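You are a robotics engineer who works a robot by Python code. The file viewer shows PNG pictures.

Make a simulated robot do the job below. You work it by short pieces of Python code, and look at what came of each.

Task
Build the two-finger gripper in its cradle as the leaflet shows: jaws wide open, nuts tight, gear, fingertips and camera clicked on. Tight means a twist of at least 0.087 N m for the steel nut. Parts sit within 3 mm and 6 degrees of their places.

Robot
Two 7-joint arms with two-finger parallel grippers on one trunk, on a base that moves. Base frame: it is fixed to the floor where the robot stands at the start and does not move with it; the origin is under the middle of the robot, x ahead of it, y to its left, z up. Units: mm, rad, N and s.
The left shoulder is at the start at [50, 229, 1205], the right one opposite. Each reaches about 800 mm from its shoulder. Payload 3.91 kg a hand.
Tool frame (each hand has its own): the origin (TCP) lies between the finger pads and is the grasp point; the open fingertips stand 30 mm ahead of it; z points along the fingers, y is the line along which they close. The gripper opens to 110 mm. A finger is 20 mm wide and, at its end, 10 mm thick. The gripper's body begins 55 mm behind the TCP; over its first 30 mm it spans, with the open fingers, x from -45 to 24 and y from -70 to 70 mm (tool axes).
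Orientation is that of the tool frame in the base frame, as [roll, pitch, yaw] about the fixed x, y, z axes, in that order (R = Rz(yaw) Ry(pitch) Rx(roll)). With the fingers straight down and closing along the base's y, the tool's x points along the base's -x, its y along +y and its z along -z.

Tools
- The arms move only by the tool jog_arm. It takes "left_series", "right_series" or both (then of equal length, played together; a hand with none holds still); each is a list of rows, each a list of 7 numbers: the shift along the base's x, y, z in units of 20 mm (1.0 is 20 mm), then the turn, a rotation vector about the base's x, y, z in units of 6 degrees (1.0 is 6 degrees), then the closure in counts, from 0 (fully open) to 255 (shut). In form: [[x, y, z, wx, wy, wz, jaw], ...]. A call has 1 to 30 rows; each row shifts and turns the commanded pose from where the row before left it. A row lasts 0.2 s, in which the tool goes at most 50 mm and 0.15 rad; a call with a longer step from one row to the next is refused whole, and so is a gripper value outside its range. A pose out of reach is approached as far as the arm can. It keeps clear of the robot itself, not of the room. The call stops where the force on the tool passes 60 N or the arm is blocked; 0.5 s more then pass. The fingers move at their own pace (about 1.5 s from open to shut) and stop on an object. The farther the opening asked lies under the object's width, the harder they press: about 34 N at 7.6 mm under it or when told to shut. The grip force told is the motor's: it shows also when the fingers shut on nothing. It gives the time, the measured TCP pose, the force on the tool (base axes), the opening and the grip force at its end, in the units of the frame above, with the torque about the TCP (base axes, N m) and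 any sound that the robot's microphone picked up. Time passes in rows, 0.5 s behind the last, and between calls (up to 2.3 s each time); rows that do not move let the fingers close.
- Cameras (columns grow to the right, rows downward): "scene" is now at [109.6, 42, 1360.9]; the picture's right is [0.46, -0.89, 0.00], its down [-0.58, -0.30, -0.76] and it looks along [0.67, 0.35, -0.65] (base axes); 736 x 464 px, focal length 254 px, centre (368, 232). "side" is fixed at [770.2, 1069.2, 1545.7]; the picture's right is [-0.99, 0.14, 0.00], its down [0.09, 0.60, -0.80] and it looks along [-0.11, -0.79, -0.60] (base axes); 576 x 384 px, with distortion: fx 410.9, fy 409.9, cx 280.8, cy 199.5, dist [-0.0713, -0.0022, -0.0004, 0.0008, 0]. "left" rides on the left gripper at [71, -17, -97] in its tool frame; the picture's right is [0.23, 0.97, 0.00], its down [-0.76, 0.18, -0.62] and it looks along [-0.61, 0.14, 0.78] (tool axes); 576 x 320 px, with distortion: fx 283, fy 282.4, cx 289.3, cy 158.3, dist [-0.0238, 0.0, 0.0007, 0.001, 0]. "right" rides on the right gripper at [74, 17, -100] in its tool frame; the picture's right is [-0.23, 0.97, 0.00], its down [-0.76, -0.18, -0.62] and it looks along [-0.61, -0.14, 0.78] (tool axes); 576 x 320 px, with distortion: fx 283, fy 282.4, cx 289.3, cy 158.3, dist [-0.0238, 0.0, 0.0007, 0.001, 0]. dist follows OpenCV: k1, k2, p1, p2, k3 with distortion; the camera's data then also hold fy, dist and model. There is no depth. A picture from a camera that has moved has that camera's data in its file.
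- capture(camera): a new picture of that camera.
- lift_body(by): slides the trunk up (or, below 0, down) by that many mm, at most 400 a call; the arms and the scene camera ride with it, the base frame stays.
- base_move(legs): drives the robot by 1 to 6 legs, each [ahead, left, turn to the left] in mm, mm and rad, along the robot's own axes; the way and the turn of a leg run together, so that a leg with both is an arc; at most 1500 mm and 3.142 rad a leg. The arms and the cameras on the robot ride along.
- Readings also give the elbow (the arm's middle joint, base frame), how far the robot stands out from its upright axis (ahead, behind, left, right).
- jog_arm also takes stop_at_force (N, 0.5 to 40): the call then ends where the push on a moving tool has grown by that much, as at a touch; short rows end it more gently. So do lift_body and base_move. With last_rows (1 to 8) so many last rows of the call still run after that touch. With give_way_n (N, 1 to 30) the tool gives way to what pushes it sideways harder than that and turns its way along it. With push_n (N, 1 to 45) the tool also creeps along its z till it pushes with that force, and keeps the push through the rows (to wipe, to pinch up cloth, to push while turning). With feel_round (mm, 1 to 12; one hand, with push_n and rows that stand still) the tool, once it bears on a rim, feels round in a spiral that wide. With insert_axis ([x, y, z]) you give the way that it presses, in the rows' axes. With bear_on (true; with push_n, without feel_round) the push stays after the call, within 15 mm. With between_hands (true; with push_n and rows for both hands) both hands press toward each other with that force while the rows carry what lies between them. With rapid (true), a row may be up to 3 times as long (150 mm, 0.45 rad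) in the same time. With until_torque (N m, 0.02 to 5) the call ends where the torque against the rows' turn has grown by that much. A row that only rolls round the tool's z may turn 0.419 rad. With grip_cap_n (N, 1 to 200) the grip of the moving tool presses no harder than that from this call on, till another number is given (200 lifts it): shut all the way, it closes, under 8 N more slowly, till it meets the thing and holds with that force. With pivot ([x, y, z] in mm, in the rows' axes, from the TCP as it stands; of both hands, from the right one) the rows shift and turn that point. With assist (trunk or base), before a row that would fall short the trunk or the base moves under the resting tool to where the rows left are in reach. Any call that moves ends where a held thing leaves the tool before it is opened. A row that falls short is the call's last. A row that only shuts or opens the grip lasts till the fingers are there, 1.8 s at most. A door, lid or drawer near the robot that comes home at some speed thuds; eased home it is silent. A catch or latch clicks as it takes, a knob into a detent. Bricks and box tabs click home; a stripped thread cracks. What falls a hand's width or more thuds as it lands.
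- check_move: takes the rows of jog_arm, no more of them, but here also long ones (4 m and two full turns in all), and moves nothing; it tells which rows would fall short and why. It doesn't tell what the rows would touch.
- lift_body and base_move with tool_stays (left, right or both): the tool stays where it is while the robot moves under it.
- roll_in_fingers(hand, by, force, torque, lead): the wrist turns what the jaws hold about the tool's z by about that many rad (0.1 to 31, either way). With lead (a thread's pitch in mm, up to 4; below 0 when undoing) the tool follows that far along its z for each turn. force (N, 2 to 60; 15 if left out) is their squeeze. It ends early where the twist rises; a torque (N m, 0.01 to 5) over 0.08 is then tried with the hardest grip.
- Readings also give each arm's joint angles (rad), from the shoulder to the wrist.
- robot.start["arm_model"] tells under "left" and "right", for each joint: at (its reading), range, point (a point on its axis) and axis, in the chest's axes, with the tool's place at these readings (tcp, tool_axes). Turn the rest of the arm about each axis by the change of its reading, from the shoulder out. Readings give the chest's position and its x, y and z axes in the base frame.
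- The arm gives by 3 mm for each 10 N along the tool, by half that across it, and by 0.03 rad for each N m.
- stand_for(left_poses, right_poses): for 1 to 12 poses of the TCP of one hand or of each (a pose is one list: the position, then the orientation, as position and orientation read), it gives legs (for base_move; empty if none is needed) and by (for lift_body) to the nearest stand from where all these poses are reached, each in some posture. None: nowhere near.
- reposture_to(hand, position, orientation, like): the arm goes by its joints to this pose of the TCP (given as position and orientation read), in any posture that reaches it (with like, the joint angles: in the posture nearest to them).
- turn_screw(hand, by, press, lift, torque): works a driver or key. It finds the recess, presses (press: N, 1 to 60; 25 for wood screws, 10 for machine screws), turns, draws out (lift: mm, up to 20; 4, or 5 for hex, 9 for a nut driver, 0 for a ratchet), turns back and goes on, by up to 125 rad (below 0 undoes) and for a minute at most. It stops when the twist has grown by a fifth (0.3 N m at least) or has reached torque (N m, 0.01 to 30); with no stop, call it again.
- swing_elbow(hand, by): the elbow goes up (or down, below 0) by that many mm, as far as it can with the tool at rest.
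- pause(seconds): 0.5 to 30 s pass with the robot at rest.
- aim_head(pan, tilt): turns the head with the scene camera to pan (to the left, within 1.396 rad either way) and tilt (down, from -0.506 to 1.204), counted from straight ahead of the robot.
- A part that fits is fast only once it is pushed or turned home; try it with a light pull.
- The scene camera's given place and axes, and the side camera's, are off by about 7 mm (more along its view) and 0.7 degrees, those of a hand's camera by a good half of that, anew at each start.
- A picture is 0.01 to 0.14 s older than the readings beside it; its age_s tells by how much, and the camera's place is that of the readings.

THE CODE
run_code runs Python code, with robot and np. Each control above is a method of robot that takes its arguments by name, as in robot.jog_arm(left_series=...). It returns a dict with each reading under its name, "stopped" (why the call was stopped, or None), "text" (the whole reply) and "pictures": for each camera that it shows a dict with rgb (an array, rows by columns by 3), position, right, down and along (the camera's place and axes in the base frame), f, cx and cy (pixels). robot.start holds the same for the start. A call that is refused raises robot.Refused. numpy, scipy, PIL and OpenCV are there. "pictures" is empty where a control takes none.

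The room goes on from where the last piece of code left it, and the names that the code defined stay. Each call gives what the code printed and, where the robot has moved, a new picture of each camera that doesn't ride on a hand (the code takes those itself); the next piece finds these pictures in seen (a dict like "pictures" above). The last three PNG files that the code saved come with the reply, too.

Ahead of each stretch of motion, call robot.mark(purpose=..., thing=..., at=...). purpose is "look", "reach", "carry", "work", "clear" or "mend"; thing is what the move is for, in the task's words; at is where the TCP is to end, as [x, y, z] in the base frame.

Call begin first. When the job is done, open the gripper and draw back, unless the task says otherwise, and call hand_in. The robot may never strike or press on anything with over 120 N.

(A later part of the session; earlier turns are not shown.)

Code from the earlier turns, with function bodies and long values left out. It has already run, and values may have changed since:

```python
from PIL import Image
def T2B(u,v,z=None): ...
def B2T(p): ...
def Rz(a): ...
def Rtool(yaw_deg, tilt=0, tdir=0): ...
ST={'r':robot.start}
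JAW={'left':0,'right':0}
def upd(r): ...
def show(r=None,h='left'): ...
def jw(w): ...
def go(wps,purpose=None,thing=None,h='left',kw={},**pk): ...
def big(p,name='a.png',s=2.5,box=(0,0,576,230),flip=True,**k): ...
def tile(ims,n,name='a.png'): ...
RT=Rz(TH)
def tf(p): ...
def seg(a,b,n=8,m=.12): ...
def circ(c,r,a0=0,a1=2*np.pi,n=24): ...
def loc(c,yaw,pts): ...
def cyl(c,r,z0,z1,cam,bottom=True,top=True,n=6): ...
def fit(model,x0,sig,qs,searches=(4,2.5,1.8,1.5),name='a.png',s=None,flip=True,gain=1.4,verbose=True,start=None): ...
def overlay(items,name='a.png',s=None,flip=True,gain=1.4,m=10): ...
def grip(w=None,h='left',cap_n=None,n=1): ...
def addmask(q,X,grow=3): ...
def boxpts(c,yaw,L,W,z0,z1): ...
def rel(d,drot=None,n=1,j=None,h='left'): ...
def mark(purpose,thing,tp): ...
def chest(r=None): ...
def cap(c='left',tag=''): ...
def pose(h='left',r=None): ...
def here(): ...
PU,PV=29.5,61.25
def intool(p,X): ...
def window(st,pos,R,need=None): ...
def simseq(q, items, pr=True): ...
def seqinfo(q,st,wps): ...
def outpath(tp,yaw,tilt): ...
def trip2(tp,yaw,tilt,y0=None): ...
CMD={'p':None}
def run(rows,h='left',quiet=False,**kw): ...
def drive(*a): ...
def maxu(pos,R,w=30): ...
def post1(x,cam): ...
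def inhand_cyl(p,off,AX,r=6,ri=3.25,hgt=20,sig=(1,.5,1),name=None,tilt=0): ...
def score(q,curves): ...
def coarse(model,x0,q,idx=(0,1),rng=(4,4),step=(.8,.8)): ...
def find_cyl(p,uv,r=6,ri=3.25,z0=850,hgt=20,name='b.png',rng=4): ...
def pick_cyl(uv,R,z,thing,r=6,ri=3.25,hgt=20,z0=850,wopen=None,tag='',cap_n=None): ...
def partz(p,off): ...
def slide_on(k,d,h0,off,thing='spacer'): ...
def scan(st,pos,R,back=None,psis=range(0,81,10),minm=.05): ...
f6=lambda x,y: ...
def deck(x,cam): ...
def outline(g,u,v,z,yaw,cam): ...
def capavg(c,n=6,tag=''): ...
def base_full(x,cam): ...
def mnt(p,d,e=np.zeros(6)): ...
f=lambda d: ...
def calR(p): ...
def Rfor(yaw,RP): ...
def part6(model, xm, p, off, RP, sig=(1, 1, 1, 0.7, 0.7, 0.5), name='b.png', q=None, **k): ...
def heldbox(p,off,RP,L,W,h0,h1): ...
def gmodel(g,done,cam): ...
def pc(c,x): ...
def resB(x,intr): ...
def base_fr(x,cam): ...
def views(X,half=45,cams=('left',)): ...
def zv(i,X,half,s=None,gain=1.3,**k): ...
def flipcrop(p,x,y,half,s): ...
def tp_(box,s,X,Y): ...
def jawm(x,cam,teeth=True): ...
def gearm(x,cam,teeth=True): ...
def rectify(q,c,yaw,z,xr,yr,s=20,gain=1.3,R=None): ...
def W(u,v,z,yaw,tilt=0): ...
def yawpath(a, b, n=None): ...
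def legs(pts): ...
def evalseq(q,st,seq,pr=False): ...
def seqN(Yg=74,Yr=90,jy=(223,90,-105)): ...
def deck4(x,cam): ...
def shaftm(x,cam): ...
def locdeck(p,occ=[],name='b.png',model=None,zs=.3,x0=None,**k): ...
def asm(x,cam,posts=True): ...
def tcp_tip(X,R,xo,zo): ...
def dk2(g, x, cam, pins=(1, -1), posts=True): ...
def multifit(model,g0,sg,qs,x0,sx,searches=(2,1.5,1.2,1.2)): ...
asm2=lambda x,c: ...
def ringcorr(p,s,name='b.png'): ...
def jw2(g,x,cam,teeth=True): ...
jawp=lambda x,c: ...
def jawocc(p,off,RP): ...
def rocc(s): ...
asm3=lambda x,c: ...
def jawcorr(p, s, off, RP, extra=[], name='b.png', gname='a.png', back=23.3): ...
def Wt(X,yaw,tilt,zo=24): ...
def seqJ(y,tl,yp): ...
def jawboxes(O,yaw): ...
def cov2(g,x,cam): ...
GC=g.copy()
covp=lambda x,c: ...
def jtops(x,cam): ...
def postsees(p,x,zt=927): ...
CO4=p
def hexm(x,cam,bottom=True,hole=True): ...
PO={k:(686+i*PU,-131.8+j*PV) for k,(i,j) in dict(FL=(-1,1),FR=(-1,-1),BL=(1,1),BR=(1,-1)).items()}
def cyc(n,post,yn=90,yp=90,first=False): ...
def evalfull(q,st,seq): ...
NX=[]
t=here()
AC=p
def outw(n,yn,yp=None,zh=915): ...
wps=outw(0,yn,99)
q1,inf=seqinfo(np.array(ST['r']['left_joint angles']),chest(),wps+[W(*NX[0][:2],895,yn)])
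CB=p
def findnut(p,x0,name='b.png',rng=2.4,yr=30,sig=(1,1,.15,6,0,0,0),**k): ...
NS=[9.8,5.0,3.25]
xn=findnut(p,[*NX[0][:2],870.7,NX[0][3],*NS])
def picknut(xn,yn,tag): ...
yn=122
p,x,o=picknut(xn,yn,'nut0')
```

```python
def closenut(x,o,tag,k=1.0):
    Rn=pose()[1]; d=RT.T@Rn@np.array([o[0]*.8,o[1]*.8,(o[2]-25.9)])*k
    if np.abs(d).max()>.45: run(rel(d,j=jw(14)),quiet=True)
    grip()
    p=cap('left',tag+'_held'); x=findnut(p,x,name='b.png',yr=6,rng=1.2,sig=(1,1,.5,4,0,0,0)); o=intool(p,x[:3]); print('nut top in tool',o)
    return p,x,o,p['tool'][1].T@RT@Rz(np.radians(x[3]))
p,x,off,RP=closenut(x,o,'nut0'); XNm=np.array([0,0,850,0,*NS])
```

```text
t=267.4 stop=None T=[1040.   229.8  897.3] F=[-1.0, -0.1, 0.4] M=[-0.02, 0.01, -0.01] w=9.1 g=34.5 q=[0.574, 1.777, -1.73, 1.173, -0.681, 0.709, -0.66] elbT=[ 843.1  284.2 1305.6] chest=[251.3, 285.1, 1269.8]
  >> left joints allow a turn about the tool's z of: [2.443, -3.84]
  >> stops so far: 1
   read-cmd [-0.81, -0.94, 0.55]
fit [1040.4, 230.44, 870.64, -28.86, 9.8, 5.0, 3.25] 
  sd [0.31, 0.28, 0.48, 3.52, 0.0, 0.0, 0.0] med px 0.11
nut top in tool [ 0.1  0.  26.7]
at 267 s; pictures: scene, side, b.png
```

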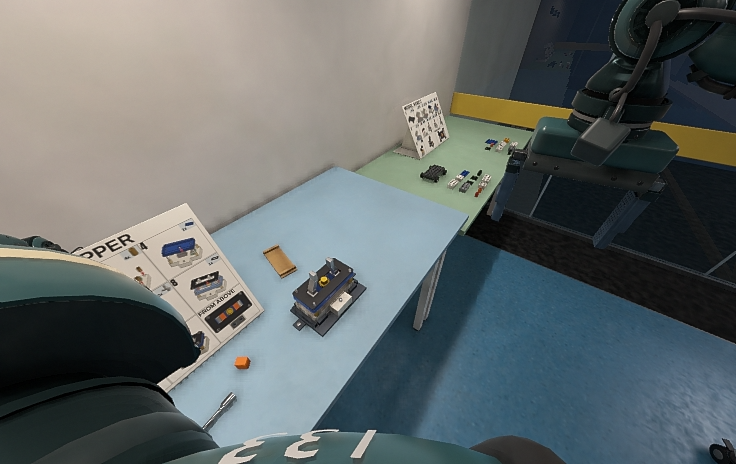

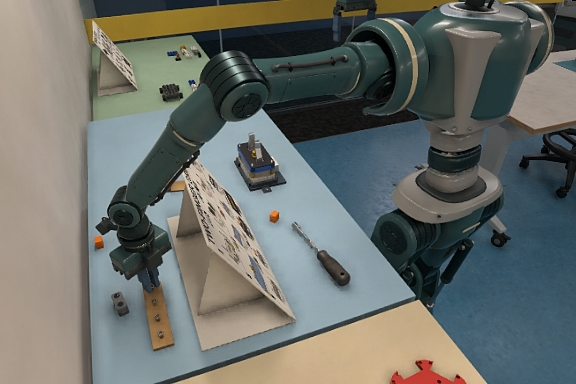

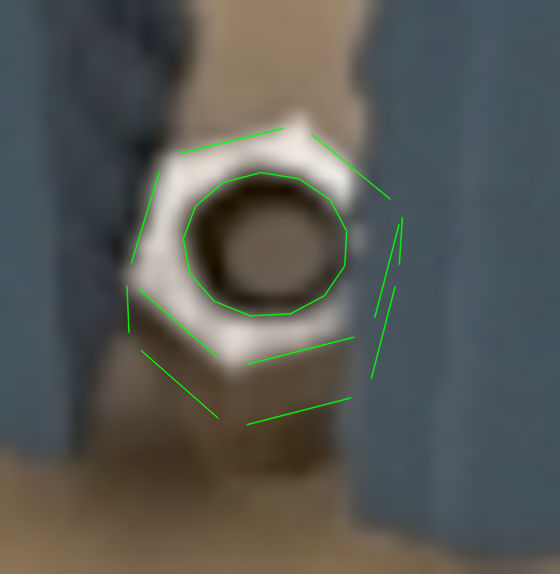

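```python
def backw(post,yn,yp=90,hb=14):
    t=here(); P_=PO[post]; Rp=Rtool(yp); tg=T2B(P_[0],P_[1],927+hb+31.7)
    w=[W(t[0],t[1],t[2]+24,yn),W(1045,t[1]-70,955,yn),W(1045,60,965,yn),W(1030,-105,985,yn+(yp-yn)*.3)]
    if post[0]=='B': w+=[W(850,min(-135,(P_[1]-135)/2),1010,yn+(yp-yn)*.7),(tg+RT@[15,0,28],Rp),(tg,Rp)]
    elif post=='FR': w+=[W(850,-175,1010,yn+(yp-yn)*.7),W(715,-215,1000,yp),(tg+RT@[0,-6,20],Rp),(tg,Rp)]
    else: w+=[W(850,-135,1015,yn+(yp-yn)*.7),W(735,-60,1012,yp),(tg+RT@[0,10,30],Rp),(tg,Rp)]
    return w
wps=backw('BR',yn); q1,inf=seqinfo(np.array(ST['r']['left_joint angles']),chest(),wps); print(inf,q1.round(2))
robot.mark(purpose='carry',thing='nut',at=[round(float(k),1) for k in T2B(*PO['BR'],958)])
go(wps,vmax=36,blend=14)
p=cap('left','nut0_over'); big(p,'a.png',2.5,(0,0,576,320))
hexp=lambda x,c:hexm(x,c)
o1,RP1=part6(hexp,XNm,p,off,RP,sig=(.6,.3,.3,1,.3,3),name='b.png',searches=(1.5,1.2,1.0))
```

```text
m(0.38, 6) e0 psi105 fore45 up81 oth39 dq0.18 [0.9, 1.0, -1.0] [ 0.9  1.  -1.   1.6 -1.9  1.6  0.4]
t=273.0 stop=None T=[ 717.5 -193.5  972.6] F=[0.1, 0.2, 0.1] M=[0.0, 0.0, -0.04] w=9.0 g=34.4 q=[0.932, 0.956, -1.016, 1.606, -1.92, 1.593, 0.38] elbT=[ 809.8   93.8 1164.2] chest=[251.3, 285.1, 1269.6]
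  >> left joints allow a turn about the tool's z of: [3.316, -2.793]
  >> stops so far: 1
   read-cmd [1.65, -0.75, 0.45]
   err [2.02, -0.42, -0.1] [0.12, -0.01, 0.21]
held part moved [0.05, -0.07, -0.02] [0.09, 0.0, 0.49] -> at [717.08, -192.85, 946.07] tilt/yaw [-0.09, 0.03, -60.37]
at 273 s; pictures: scene, side, a.png, b.png
```

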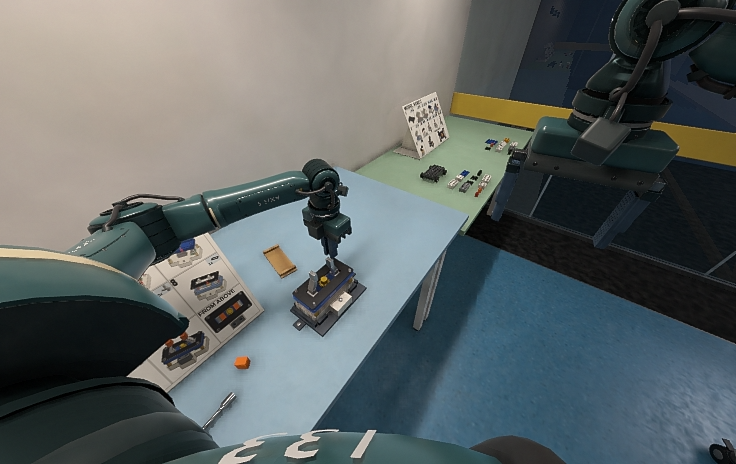

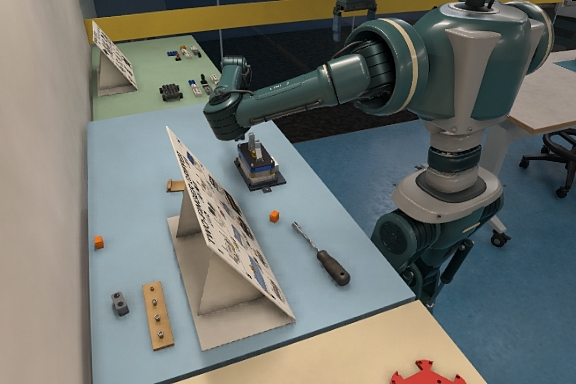

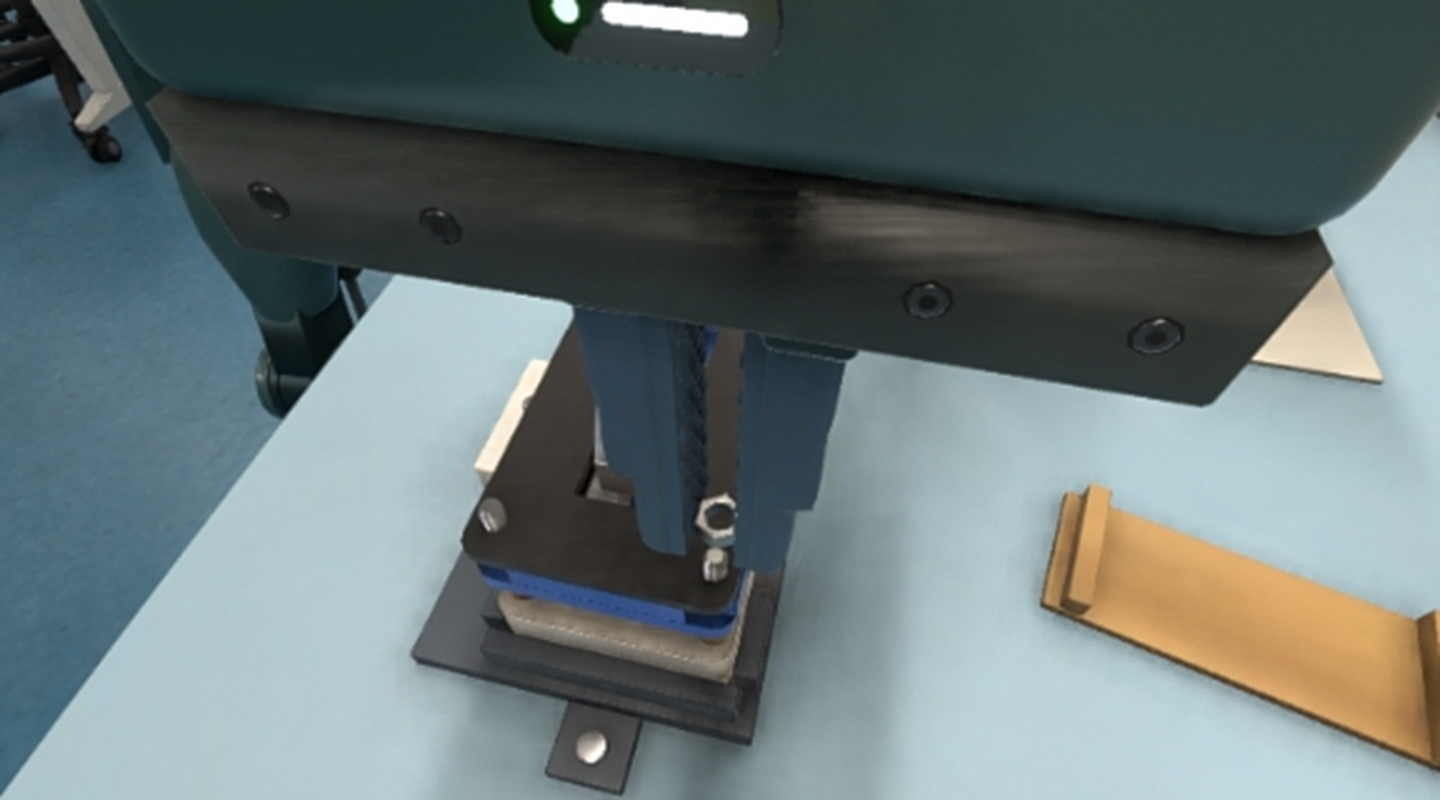

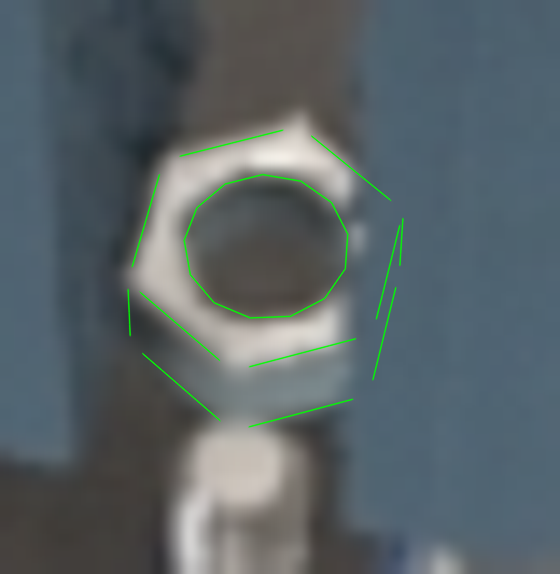

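```python
NUTON={}
def top2(g,x,cam,deck_=True):
    # x: base centre u,v, cover-top z, yaw ; g: cover shift u,v, thickness, post top, flat r, deck bottom (rel. cover top)
    du,dv,th,hp,rf,zd=g; u,v,z,yaw=x; hl,hw,sl,sw=GC[:4]; L_=lambda p:loc((u,v),yaw,np.array(p,float)+[0,0,z]); c=cam-[u,v,z]; out=[]
    S=lambda a,b,n=8,m=.05:out.append(seg(L_(a),L_(b),n,m)); D=np.array([du,dv,0])
    for i in(-1,1):
        for zz in((0,) if c[0]*i<hw+25 else(-th,)): S(D+[i*hw,-hl+6,zz],D+[i*hw,hl-6,zz],18,.02)
        for zz in((0,) if c[1]*i<hl+25 else(-th,)): S(D+[-hw+6,i*hl,zz],D+[hw-6,i*hl,zz],10,.02)
        if deck_ and c[1]*i>hl+25: S([-hw+6,i*hl,zd],[hw-6,i*hl,zd],10,.02)
        for j in(-1,1):
            if ('F' if i<0 else 'B')+('L' if j>0 else 'R') in NUTON: continue
            P=L_([i*PU,j*PV,0]); out+=cyl(P,2.9,z+1,z+hp-1,cam,top=False,bottom=False,n=5); out.append(circ([P[0],P[1],z+hp],rf,n=12))
    return out
def jawmask(q,e=46.2,top=65):
    for s in(-1,1):
        for B in jawboxes((686.2-s*23.3,-131.9+s*e,908),-s*90)[2:]: addmask(q,B,1)
    return q
def nutocc(p,off): t,R=p['tool']; return B2T(t+(off+boxpts((0,0),0,11,10,0,5))@R.T)
qs=[jawmask(tf(k)) for k in(AC,CB,CO4,p)]; addmask(qs[3],nutocc(p,off),1)
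GT=np.array([-.2,0,3,7.2,2.05,-17.4])
g,X=multifit(top2,GT,[.3,.3,.5,1,.2,1],qs,[686,-131.8,919.8,0],[.8,.8,.7,.25],searches=(2.5,1.5,1.2)); print(X.round(2))
overlay([(qs[3],top2(g,X[3],qs[3]['position']))],'a.png',s=9)
Image.fromarray(zv(tf(p),(686,-200,912),(62,32),11,gain=1.6)).save('b.png')
```

```text
[-0.26, -0.2, 3.21, 7.02, 2.09, -18.64] 
 sd [0.08, 0.13, 0.37, 0.26, 0.04, 0.49]
[[ 685.8 -131.5  920.1   -0.1]
 [ 685.9 -131.7  920.2    0.1]
 [ 685.4 -131.6  920.2   -0.1]
 [ 686.5 -131.9  920.4    0. ]]
 (275, 54, 399, 118) 11
at 273 s; pictures: a.png, b.png
```

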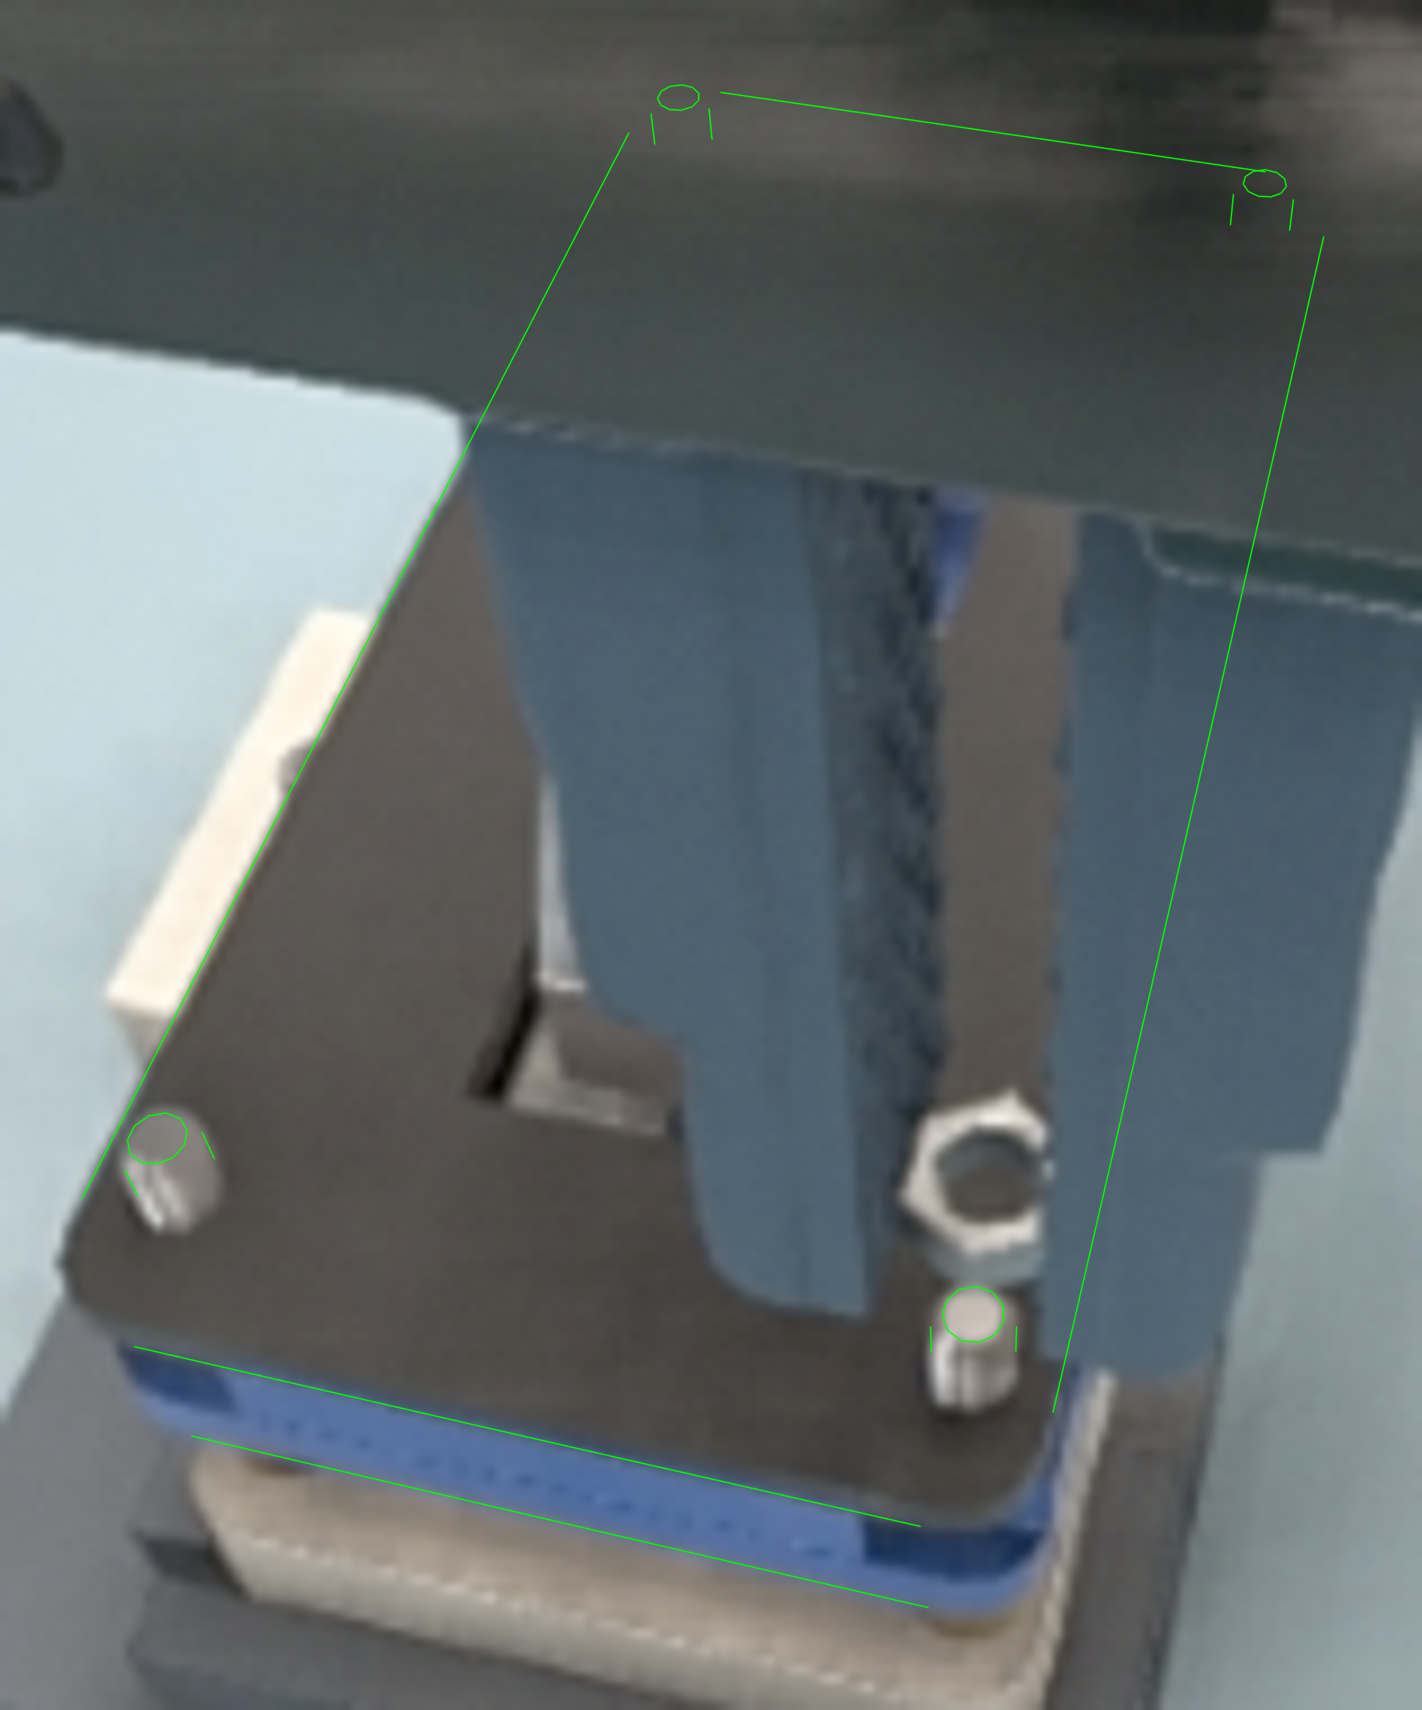

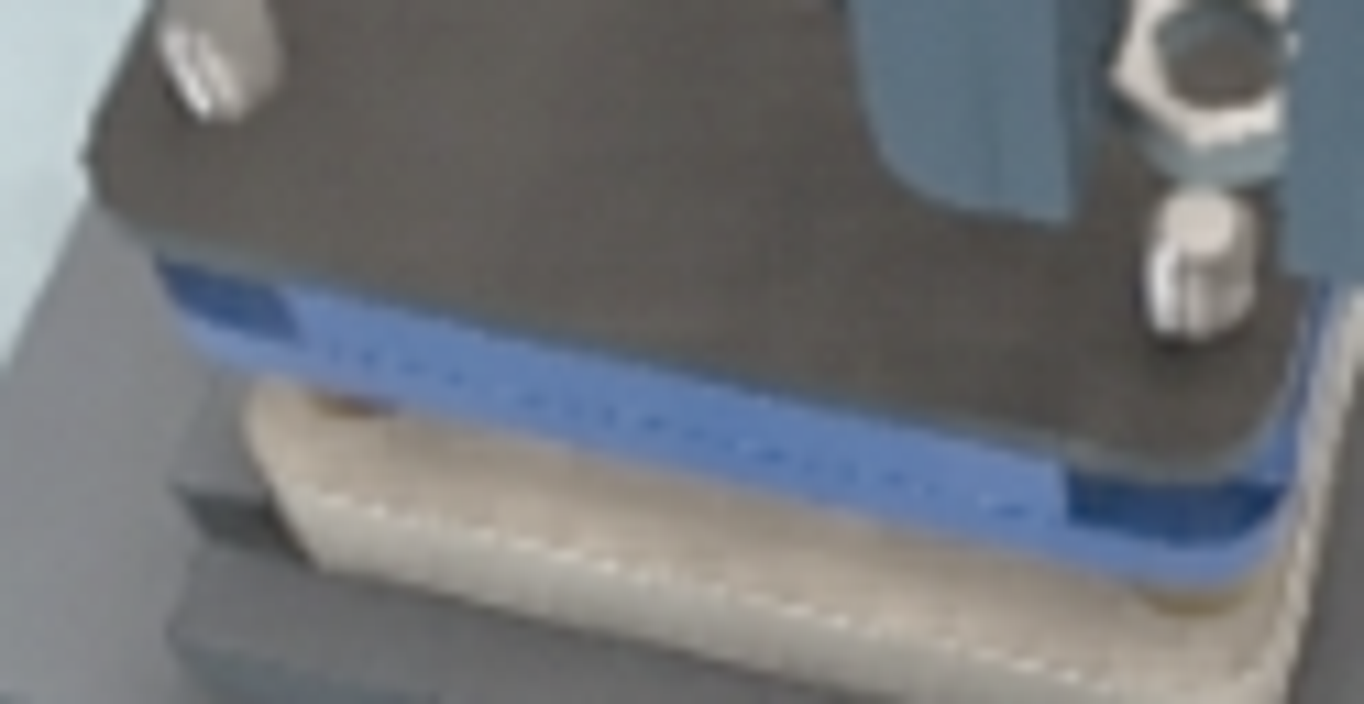

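```python
GT=g.copy(); topp=lambda x,c:top2(GT,x,c); off=(off+o1)/2
IJ=dict(FL=(-1,1),FR=(-1,-1),BL=(1,1),BR=(1,-1))
def nutcorr(p,post,off,name=None,zs=.4):
    q=jawmask(tf(p)); addmask(q,nutocc(p,off),1)
    for k in NUTON: addmask(q,boxpts((686+IJ[k][0]*PU,-131.7+IJ[k][1]*PV),0,11,11,920,927),1)
    x0=[686,-131.7,920.2,0]; x=coarse(topp,x0,q,rng=(2.1,2.1),step=(.7,.7))
    x=fit(topp,x0,[1.5,1.5,zs,.2],[q],searches=(1.8,1.4,1.1),name=name,start=x,verbose=False)
    P=loc(x[:2],x[3],[IJ[post][0]*PU,IJ[post][1]*PV,0])[:2]; c=partz(p,off); t,R=p['tool']; ax=B2T(t+R@[0,0,off[2]])
    h=c[2]-5-(x[2]+GT[3]); print('base',x.round(2),'nut corr',(P-c[:2]).round(2),'axis corr',(P-ax[:2]).round(2),'nut bottom over post top',round(h,2),'tilt',np.degrees((RT.T@R)[:2,2]).round(2)); return P-c[:2],h
d,h=nutcorr(p,'BR',off)
run(rel((d[0],d[1],-(h-3.5)),n=2))
p=cap('left','nut0_over2'); d,h=nutcorr(p,'BR',off,name='a.png')
```

```text
base [ 686.6 -131.9  920.4    0. ] nut corr [-1.  -0.3] axis corr [-1.  -0.5] nut bottom over post top 13.64 tilt [0.  0.1]
t=273.7 stop=None T=[ 715.9 -193.5  962.3] F=[0.1, 0.8, 0.0] M=[-0.01, -0.03, -0.01] w=9.0 g=33.9 q=[0.918, 0.949, -1.025, 1.592, -1.932, 1.573, 0.37] elbT=[ 807.    92.1 1157.5] chest=[251.3, 285.0, 1269.6]
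  >> left joints allow a turn about the tool's z of: [3.316, -2.967]
  >> stops so far: 1
   read-cmd [0.97, -0.46, 0.3]
base [ 685.9 -131.7  920.3   -0.1] nut corr [-0.5  0.4] axis corr [-0.5  0.2] nut bottom over post top 3.23 tilt [0.  0.1]
at 274 s; pictures: scene, side, a.png
```

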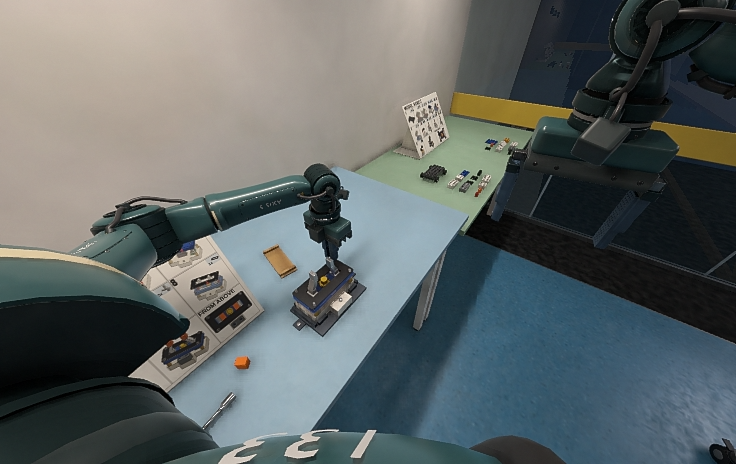

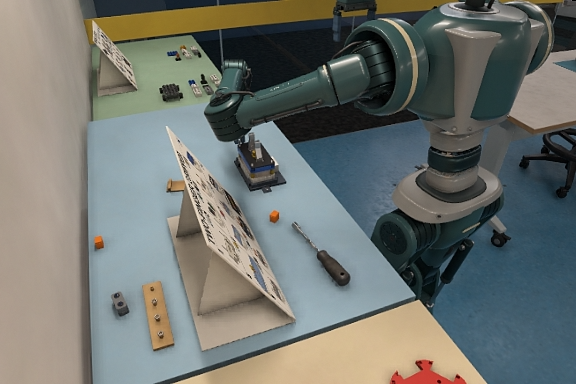

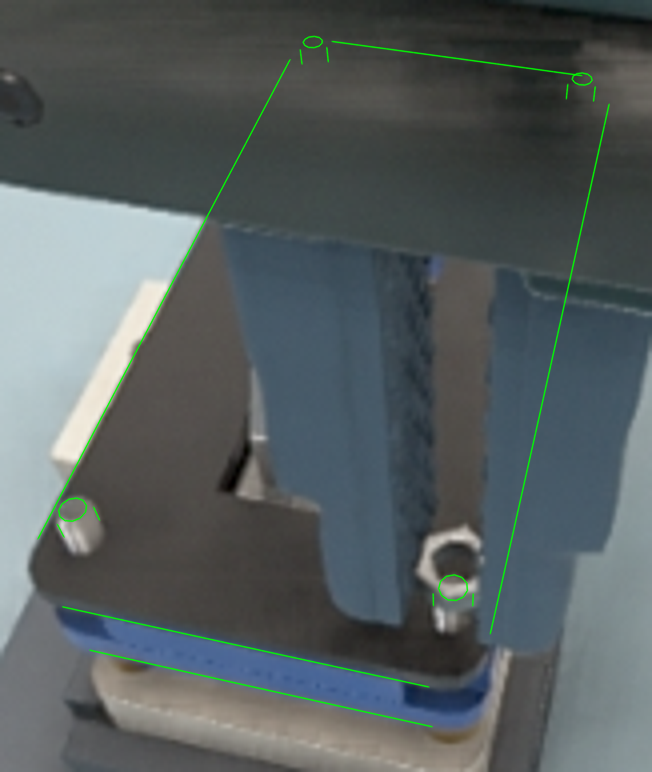

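```python
r=run(rel((d[0],d[1]*.8,-1.2))+rel((0,0,-8),n=10),stop_at_force=3)
p=cap('left','nut0_on'); o1,RP1=part6(hexp,XNm,p,off,RP,sig=(.6,.3,.3,1,.3,3),name='b.png',searches=(1.5,1.2,1.0)); d,h=nutcorr(p,'BR',o1)
```

```text
t=276.7 stop=stopped in row 11 (left hand): the force on the tool changed by as much as was asked; the commanded pose now lies on the row's line, as far along as the tool got T=[ 714.3 -193.9  955.5] F=[-0.1, 0.3, 0.1] M=[-0.03, -0.04, 0.01] w=9.1 g=33.3 q=[0.908, 0.944, -1.028, 1.585, -1.941, 1.557, 0.37] elbT=[ 807.6   94.1 1157.5] chest=[251.3, 285.1, 1269.6]
  >> left joints allow a turn about the tool's z of: [3.316, -2.967]
  >> stops so far: 1
  >> stopped in row 11 (left hand): the force on the tool changed by as much as was asked; the commanded pose now lies on the row's line, as far along as the tool got
held part moved [-0.09, -0.09, -0.02] [0.14, 0.0, 0.47] -> at [714.45, -193.38, 928.3] tilt/yaw [-0.09, 0.04, -60.8]
base [ 685.1 -132.3  920.3   -0.1] nut corr [ 0.1 -0.2] axis corr [-0.  -0.4] nut bottom over post top -3.98 tilt [0.  0.1]
at 277 s; pictures: scene, side, b.png
```

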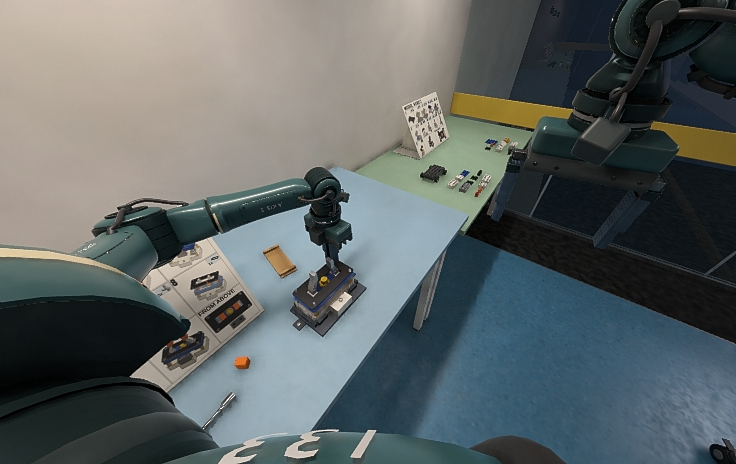

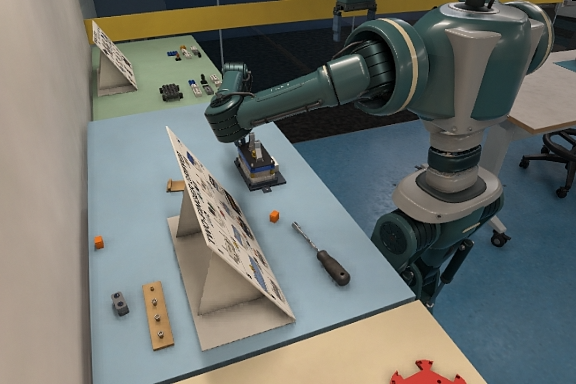

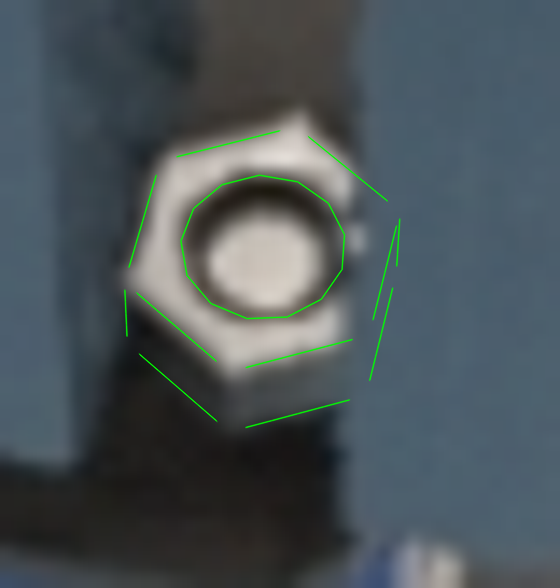

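```python
def roll(by,torque=.15,force=15,lead=1.0):
    CMD['p']=None; r=upd(robot.roll_in_fingers(hand='left',by=by,force=force,torque=torque,lead=lead)); show(r); R=RT.T@pose()[1]; print('   yaw',round(np.degrees(np.arctan2(-R[1,0],-R[0,0])),1)); return r
def seenut(p,post,name='b.png',z0=926,rngz=3):
    q=jawmask(tf(p)); c=np.array([686,-131.7])+[IJ[post][0]*PU,IJ[post][1]*PV]
    xb=None
    try:
        q2=dict(q); q2['mask']=q['mask'].copy(); addmask(q2,boxpts(c,0,12,12,920,930),1)
        for k in NUTON: addmask(q2,boxpts((686+IJ[k][0]*PU,-131.7+IJ[k][1]*PV),0,11,11,920,927),1)
        x0=[686,-131.7,920.2,0]; xb=fit(topp,x0,[1.5,1.5,.4,.2],[q2],searches=(1.8,1.4,1.1),name=None,start=coarse(topp,x0,q2,rng=(2.1,2.1),step=(.7,.7)),verbose=False)
        c=loc(xb[:2],xb[3],[IJ[post][0]*PU,IJ[post][1]*PV,0])[:2]
    except Exception as e: print(e)
    x=coarse(hexm,[*c,z0,0,*NS],q,idx=(2,3),rng=(rngz,30),step=(.5,4)); x=fit(hexm,x,[.25,.25,2,6,0,0,0],[q],searches=(1.5,1.2,1.0),name=None,verbose=False)
    print('base',xb.round(2),'nut',x[:4].round(2),'top over cover',round(x[2]-xb[2],2),'in tool',intool(p,x[:3]).round(2),'post in tool',intool(p,(*c,x[2])).round(2))
    if name: tile([zv(q,(*c,925),24,14,gain=1.4,lines=hexm(x,q['position'])+[circ([*c,xb[2]+GT[3]],2.09,n=14)]),zv(q,(*c,925),24,14,gain=1.4)],2,name)
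    return x,xb
t=here(); mark('work','nut',(t[0],t[1],t[2]-3))
r=roll(7.9)
p=cap('left','nut0_r1'); x,xb=seenut(p,'BR',z0=927)
```

```text
t=301.3 stop=None T=[ 715.8 -193.9  953.8] F=[0.7, 0.3, -0.5] M=[0.03, -0.02, 0.0] w=17.5 g=0.0 q=[0.97, 0.97, -1.127, 1.588, -1.894, 1.503, -1.229] elbT=[ 810.9   88.3 1171.9] chest=[251.3, 285.1, 1269.6]
  >> stops so far: 1
  >> fingers rolled: 7.906
  >> strokes: 4
   yaw -2.5
base [ 685.7 -132.3  920.2   -0.1] nut [ 714.9 -193.1  928.4   24.7] top over cover 8.13 in tool [ 0.5 -0.2 25.6] post in tool [ 0.3 -0.6 25.6]
 (262, 86, 310, 134) 14
 (262, 86, 310, 134) 14
at 301 s; pictures: scene, side, b.png
```

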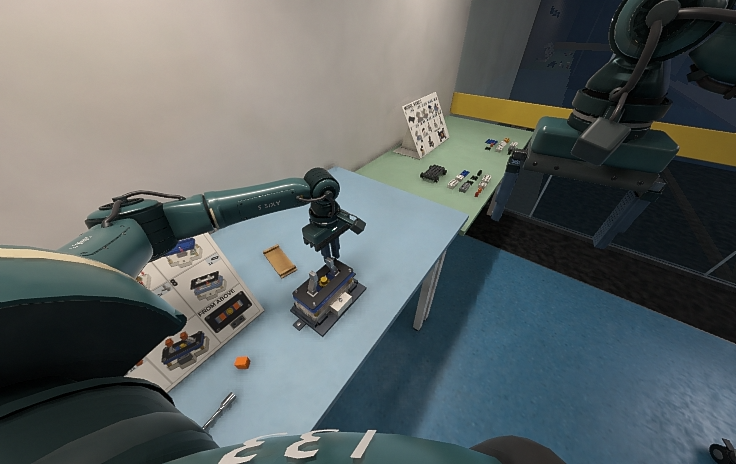

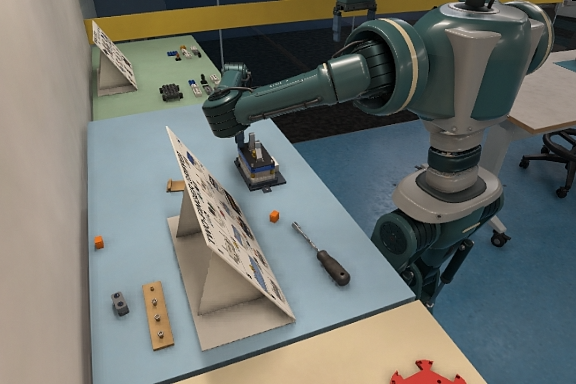

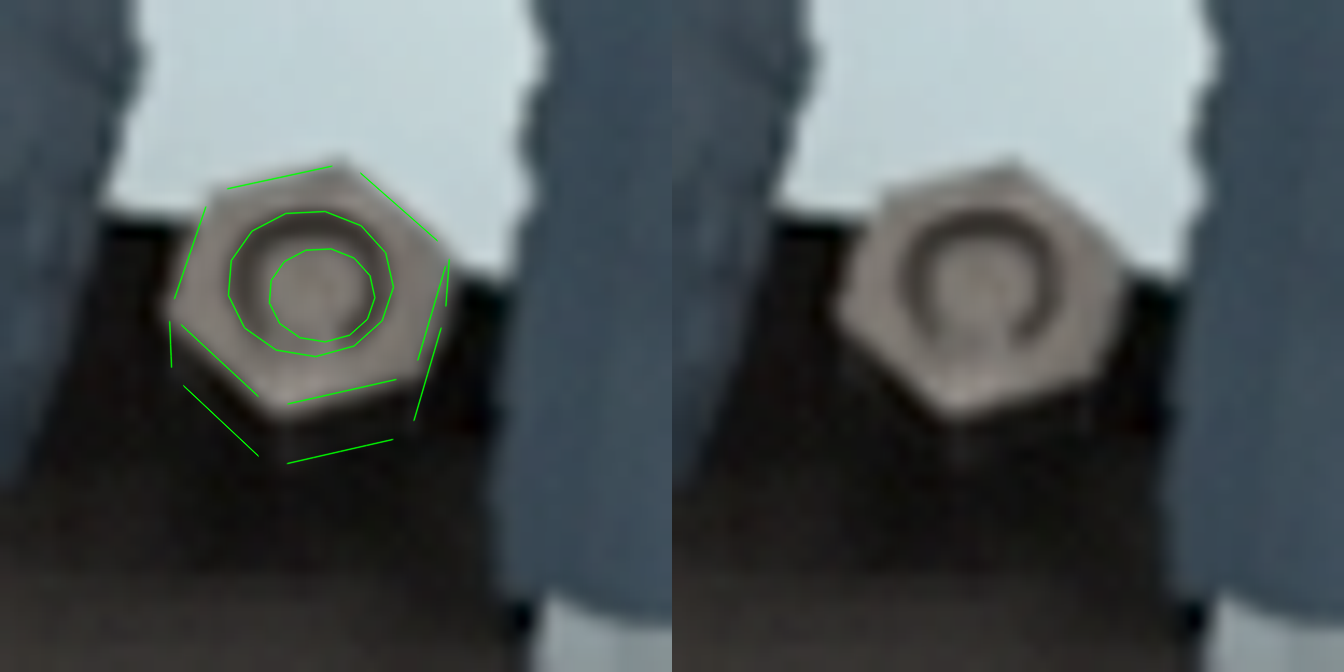

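```python
r=roll(25.1)
p=cap('left','nut0_r2'); x,xb=seenut(p,'BR',z0=926); big(p,'a.png',2.5,(0,0,576,320))
```

```text
t=364.8 stop=None T=[ 716.7 -193.6  951. ] F=[0.6, -0.6, 1.1] M=[-0.02, -0.02, -0.03] w=17.6 g=0.0 q=[1.021, 0.977, -1.203, 1.573, -1.859, 1.473, -2.644] elbT=[ 813.7   89.2 1175.8] chest=[251.3, 285.1, 1269.6]
  >> stops so far: 1
  >> fingers rolled: 20.246
  >> strokes: 7
   yaw -83.8
base [ 686.5 -131.6  920.     0.3] nut [ 716.3 -192.6  924.5  -13.6] top over cover 4.51 in tool [ 0.2  0.1 26.7] post in tool [ 0.2  0.2 26.7]
 (263, 89, 311, 137) 14
 (263, 89, 311, 137) 14
at 365 s; pictures: scene, side, b.png, a.png
```

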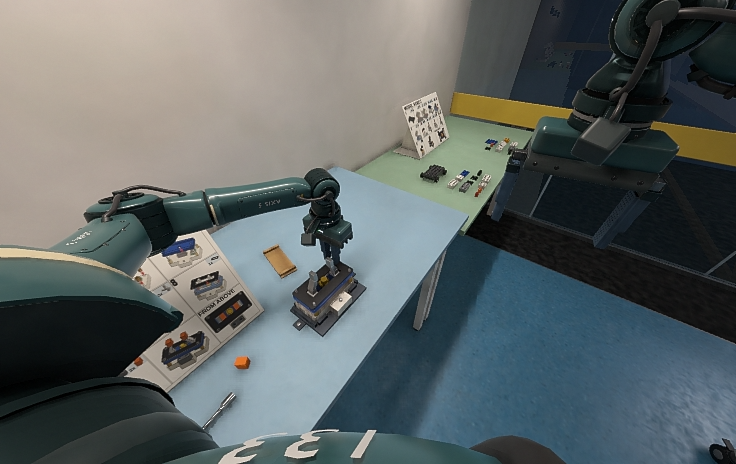

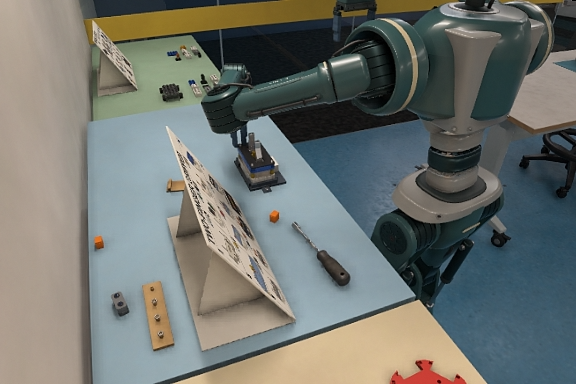

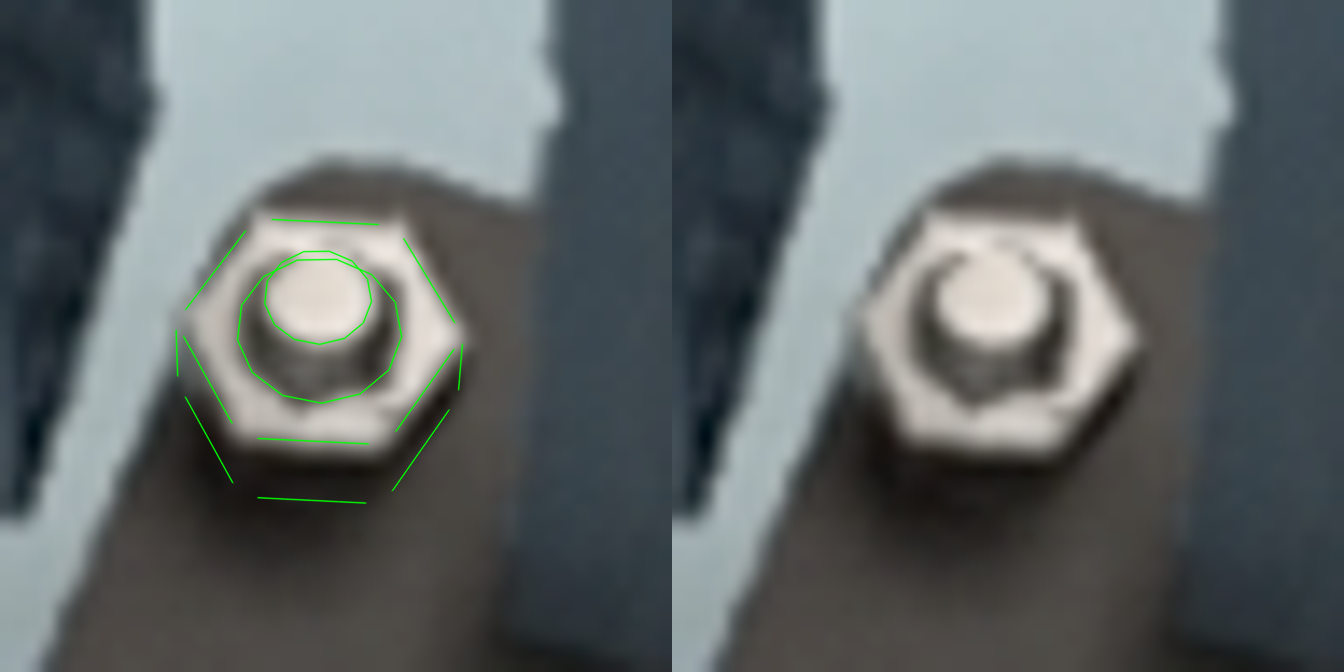

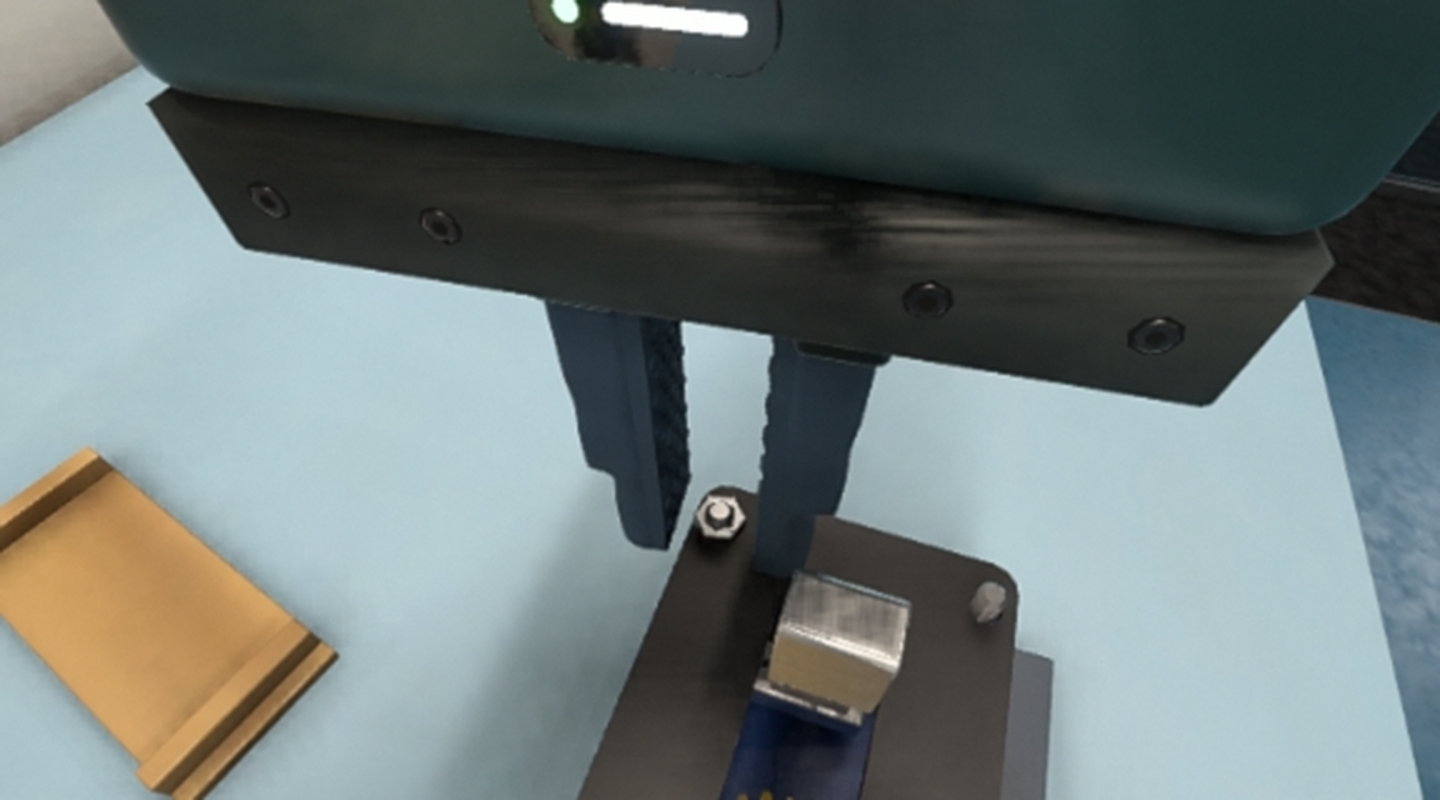

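```python
print(r['text']); print({k:v for k,v in r.items() if k not in('text','pictures') and not k.startswith(('left','right'))})
```

```text
time: 364.8
left_position: [741.8, -28.7, 951.0]
left_orientation: [-3.131, -0.004, 1.905]
left_contact_force: [0.6, -0.6, 1.1]
left_mean force: [0.2, -0.18, 0.29]
left_torque: [-0.02, -0.02, -0.03]
left_gripper_width: 17.6
left_gripper_force: 0.0
left_joint angles: [1.021, 0.977, -1.203, 1.573, -1.859, 1.473, -2.644]
left_elbow: [773.2, 268.6, 1175.8]
right_position: [377.1, -156.5, 1222.3]
right_orientation: [-3.142, 0.001, 1.96]
right_contact_force: [0.5, 0.5, -1.1]
right_mean force: [-0.12, -0.03, -0.08]
right_torque: [0.0, 0.06, 0.01]
right_gripper_width: 110.0
right_gripper_force: 0.1
right_joint angles: [1.848, 0.358, -1.489, 1.536, -1.312, 1.754, -1.929]
right_elbow: [85.2, -146.8, 1353.6]
trunk travel left (down, up): [-489.0, 14.0]
robot x, y, heading: [249.3, 285.5, -1.177]
stands out: [525.0, 295.0, 544.0, 380.0]
chest position: [251.3, 285.1, 1269.6]
chest axes: [[0.3809, -0.9246, 0.0], [0.9246, 0.3809, 0.0], [0.0, 0.0, 1.0]]
head pan, tilt: [0.482, 0.714]
stops so far: 1
fingers rolled: 20.246
strokes: 7
{'stopped': None, 'time': 364.8, 'trunk travel left (down, up)': [-489.0, 14.0], 'robot x, y, heading': [249.3, 285.5, -1.177], 'stands out': [525.0, 295.0, 544.0, 380.0], 'chest position': [251.3, 285.1, 1269.6], 'chest axes': [[0.3809, -0.9246, 0.0], [0.9246, 0.3809, 0.0], [0.0, 0.0, 1.0]], 'head pan, tilt': [0.482, 0.714], 'stops so far': 1, 'fingers rolled': 20.246, 'strokes': 7}
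at 365 s; pictures: none, as the robot has not moved
```

```python
def toolyaw(): R=RT.T@pose()[1]; return np.degrees(np.arctan2(-R[1,0],-R[0,0]))
def spin(deg,step=20,j=None,d=(0,0,0)):
    n=max(1,int(np.ceil(abs(deg)/step))); ax=RT.T@(-pose()[1][:,2]); return rel(d,drot=ax*deg,n=n,j=j)
JAW['left']=jw(17.6); t=here(); mark('work','nut',t)
y0=toolyaw(); y1=x[3]+30+60*np.round((80-x[3]-30)/60); print(y0,y1)
run(spin(y1-y0,18))
p=cap('left','nut0_r3'); x,xb=seenut(p,'BR',z0=925); print(toolyaw())
```

```text
-83.7202273053009 76.36781442417694
t=367.1 stop=None T=[ 716.4 -193.4  951.2] F=[-0.4, 0.7, 0.1] M=[0.01, -0.04, -0.02] w=17.6 g=0.1 q=[0.874, 0.932, -0.983, 1.573, -1.951, 1.567, 0.117] elbT=[ 803.8   92.9 1151.2] chest=[251.3, 285.3, 1269.6]
  >> left joints allow a turn about the tool's z of: [3.142, -3.142]
  >> stops so far: 1
   read-cmd [-0.12, -0.5, 0.0]
base [ 686.9 -132.1  921.5    0.1] nut [ 716.  -193.3  925.8  -14.5] top over cover 4.36 in tool [ 0.6 -0.7 25.8] post in tool [ 0.5 -1.2 25.8]
 (261, 88, 309, 136) 14
 (261, 88, 309, 136) 14
76.42852155740479
at 367 s; pictures: scene, side, b.png
```

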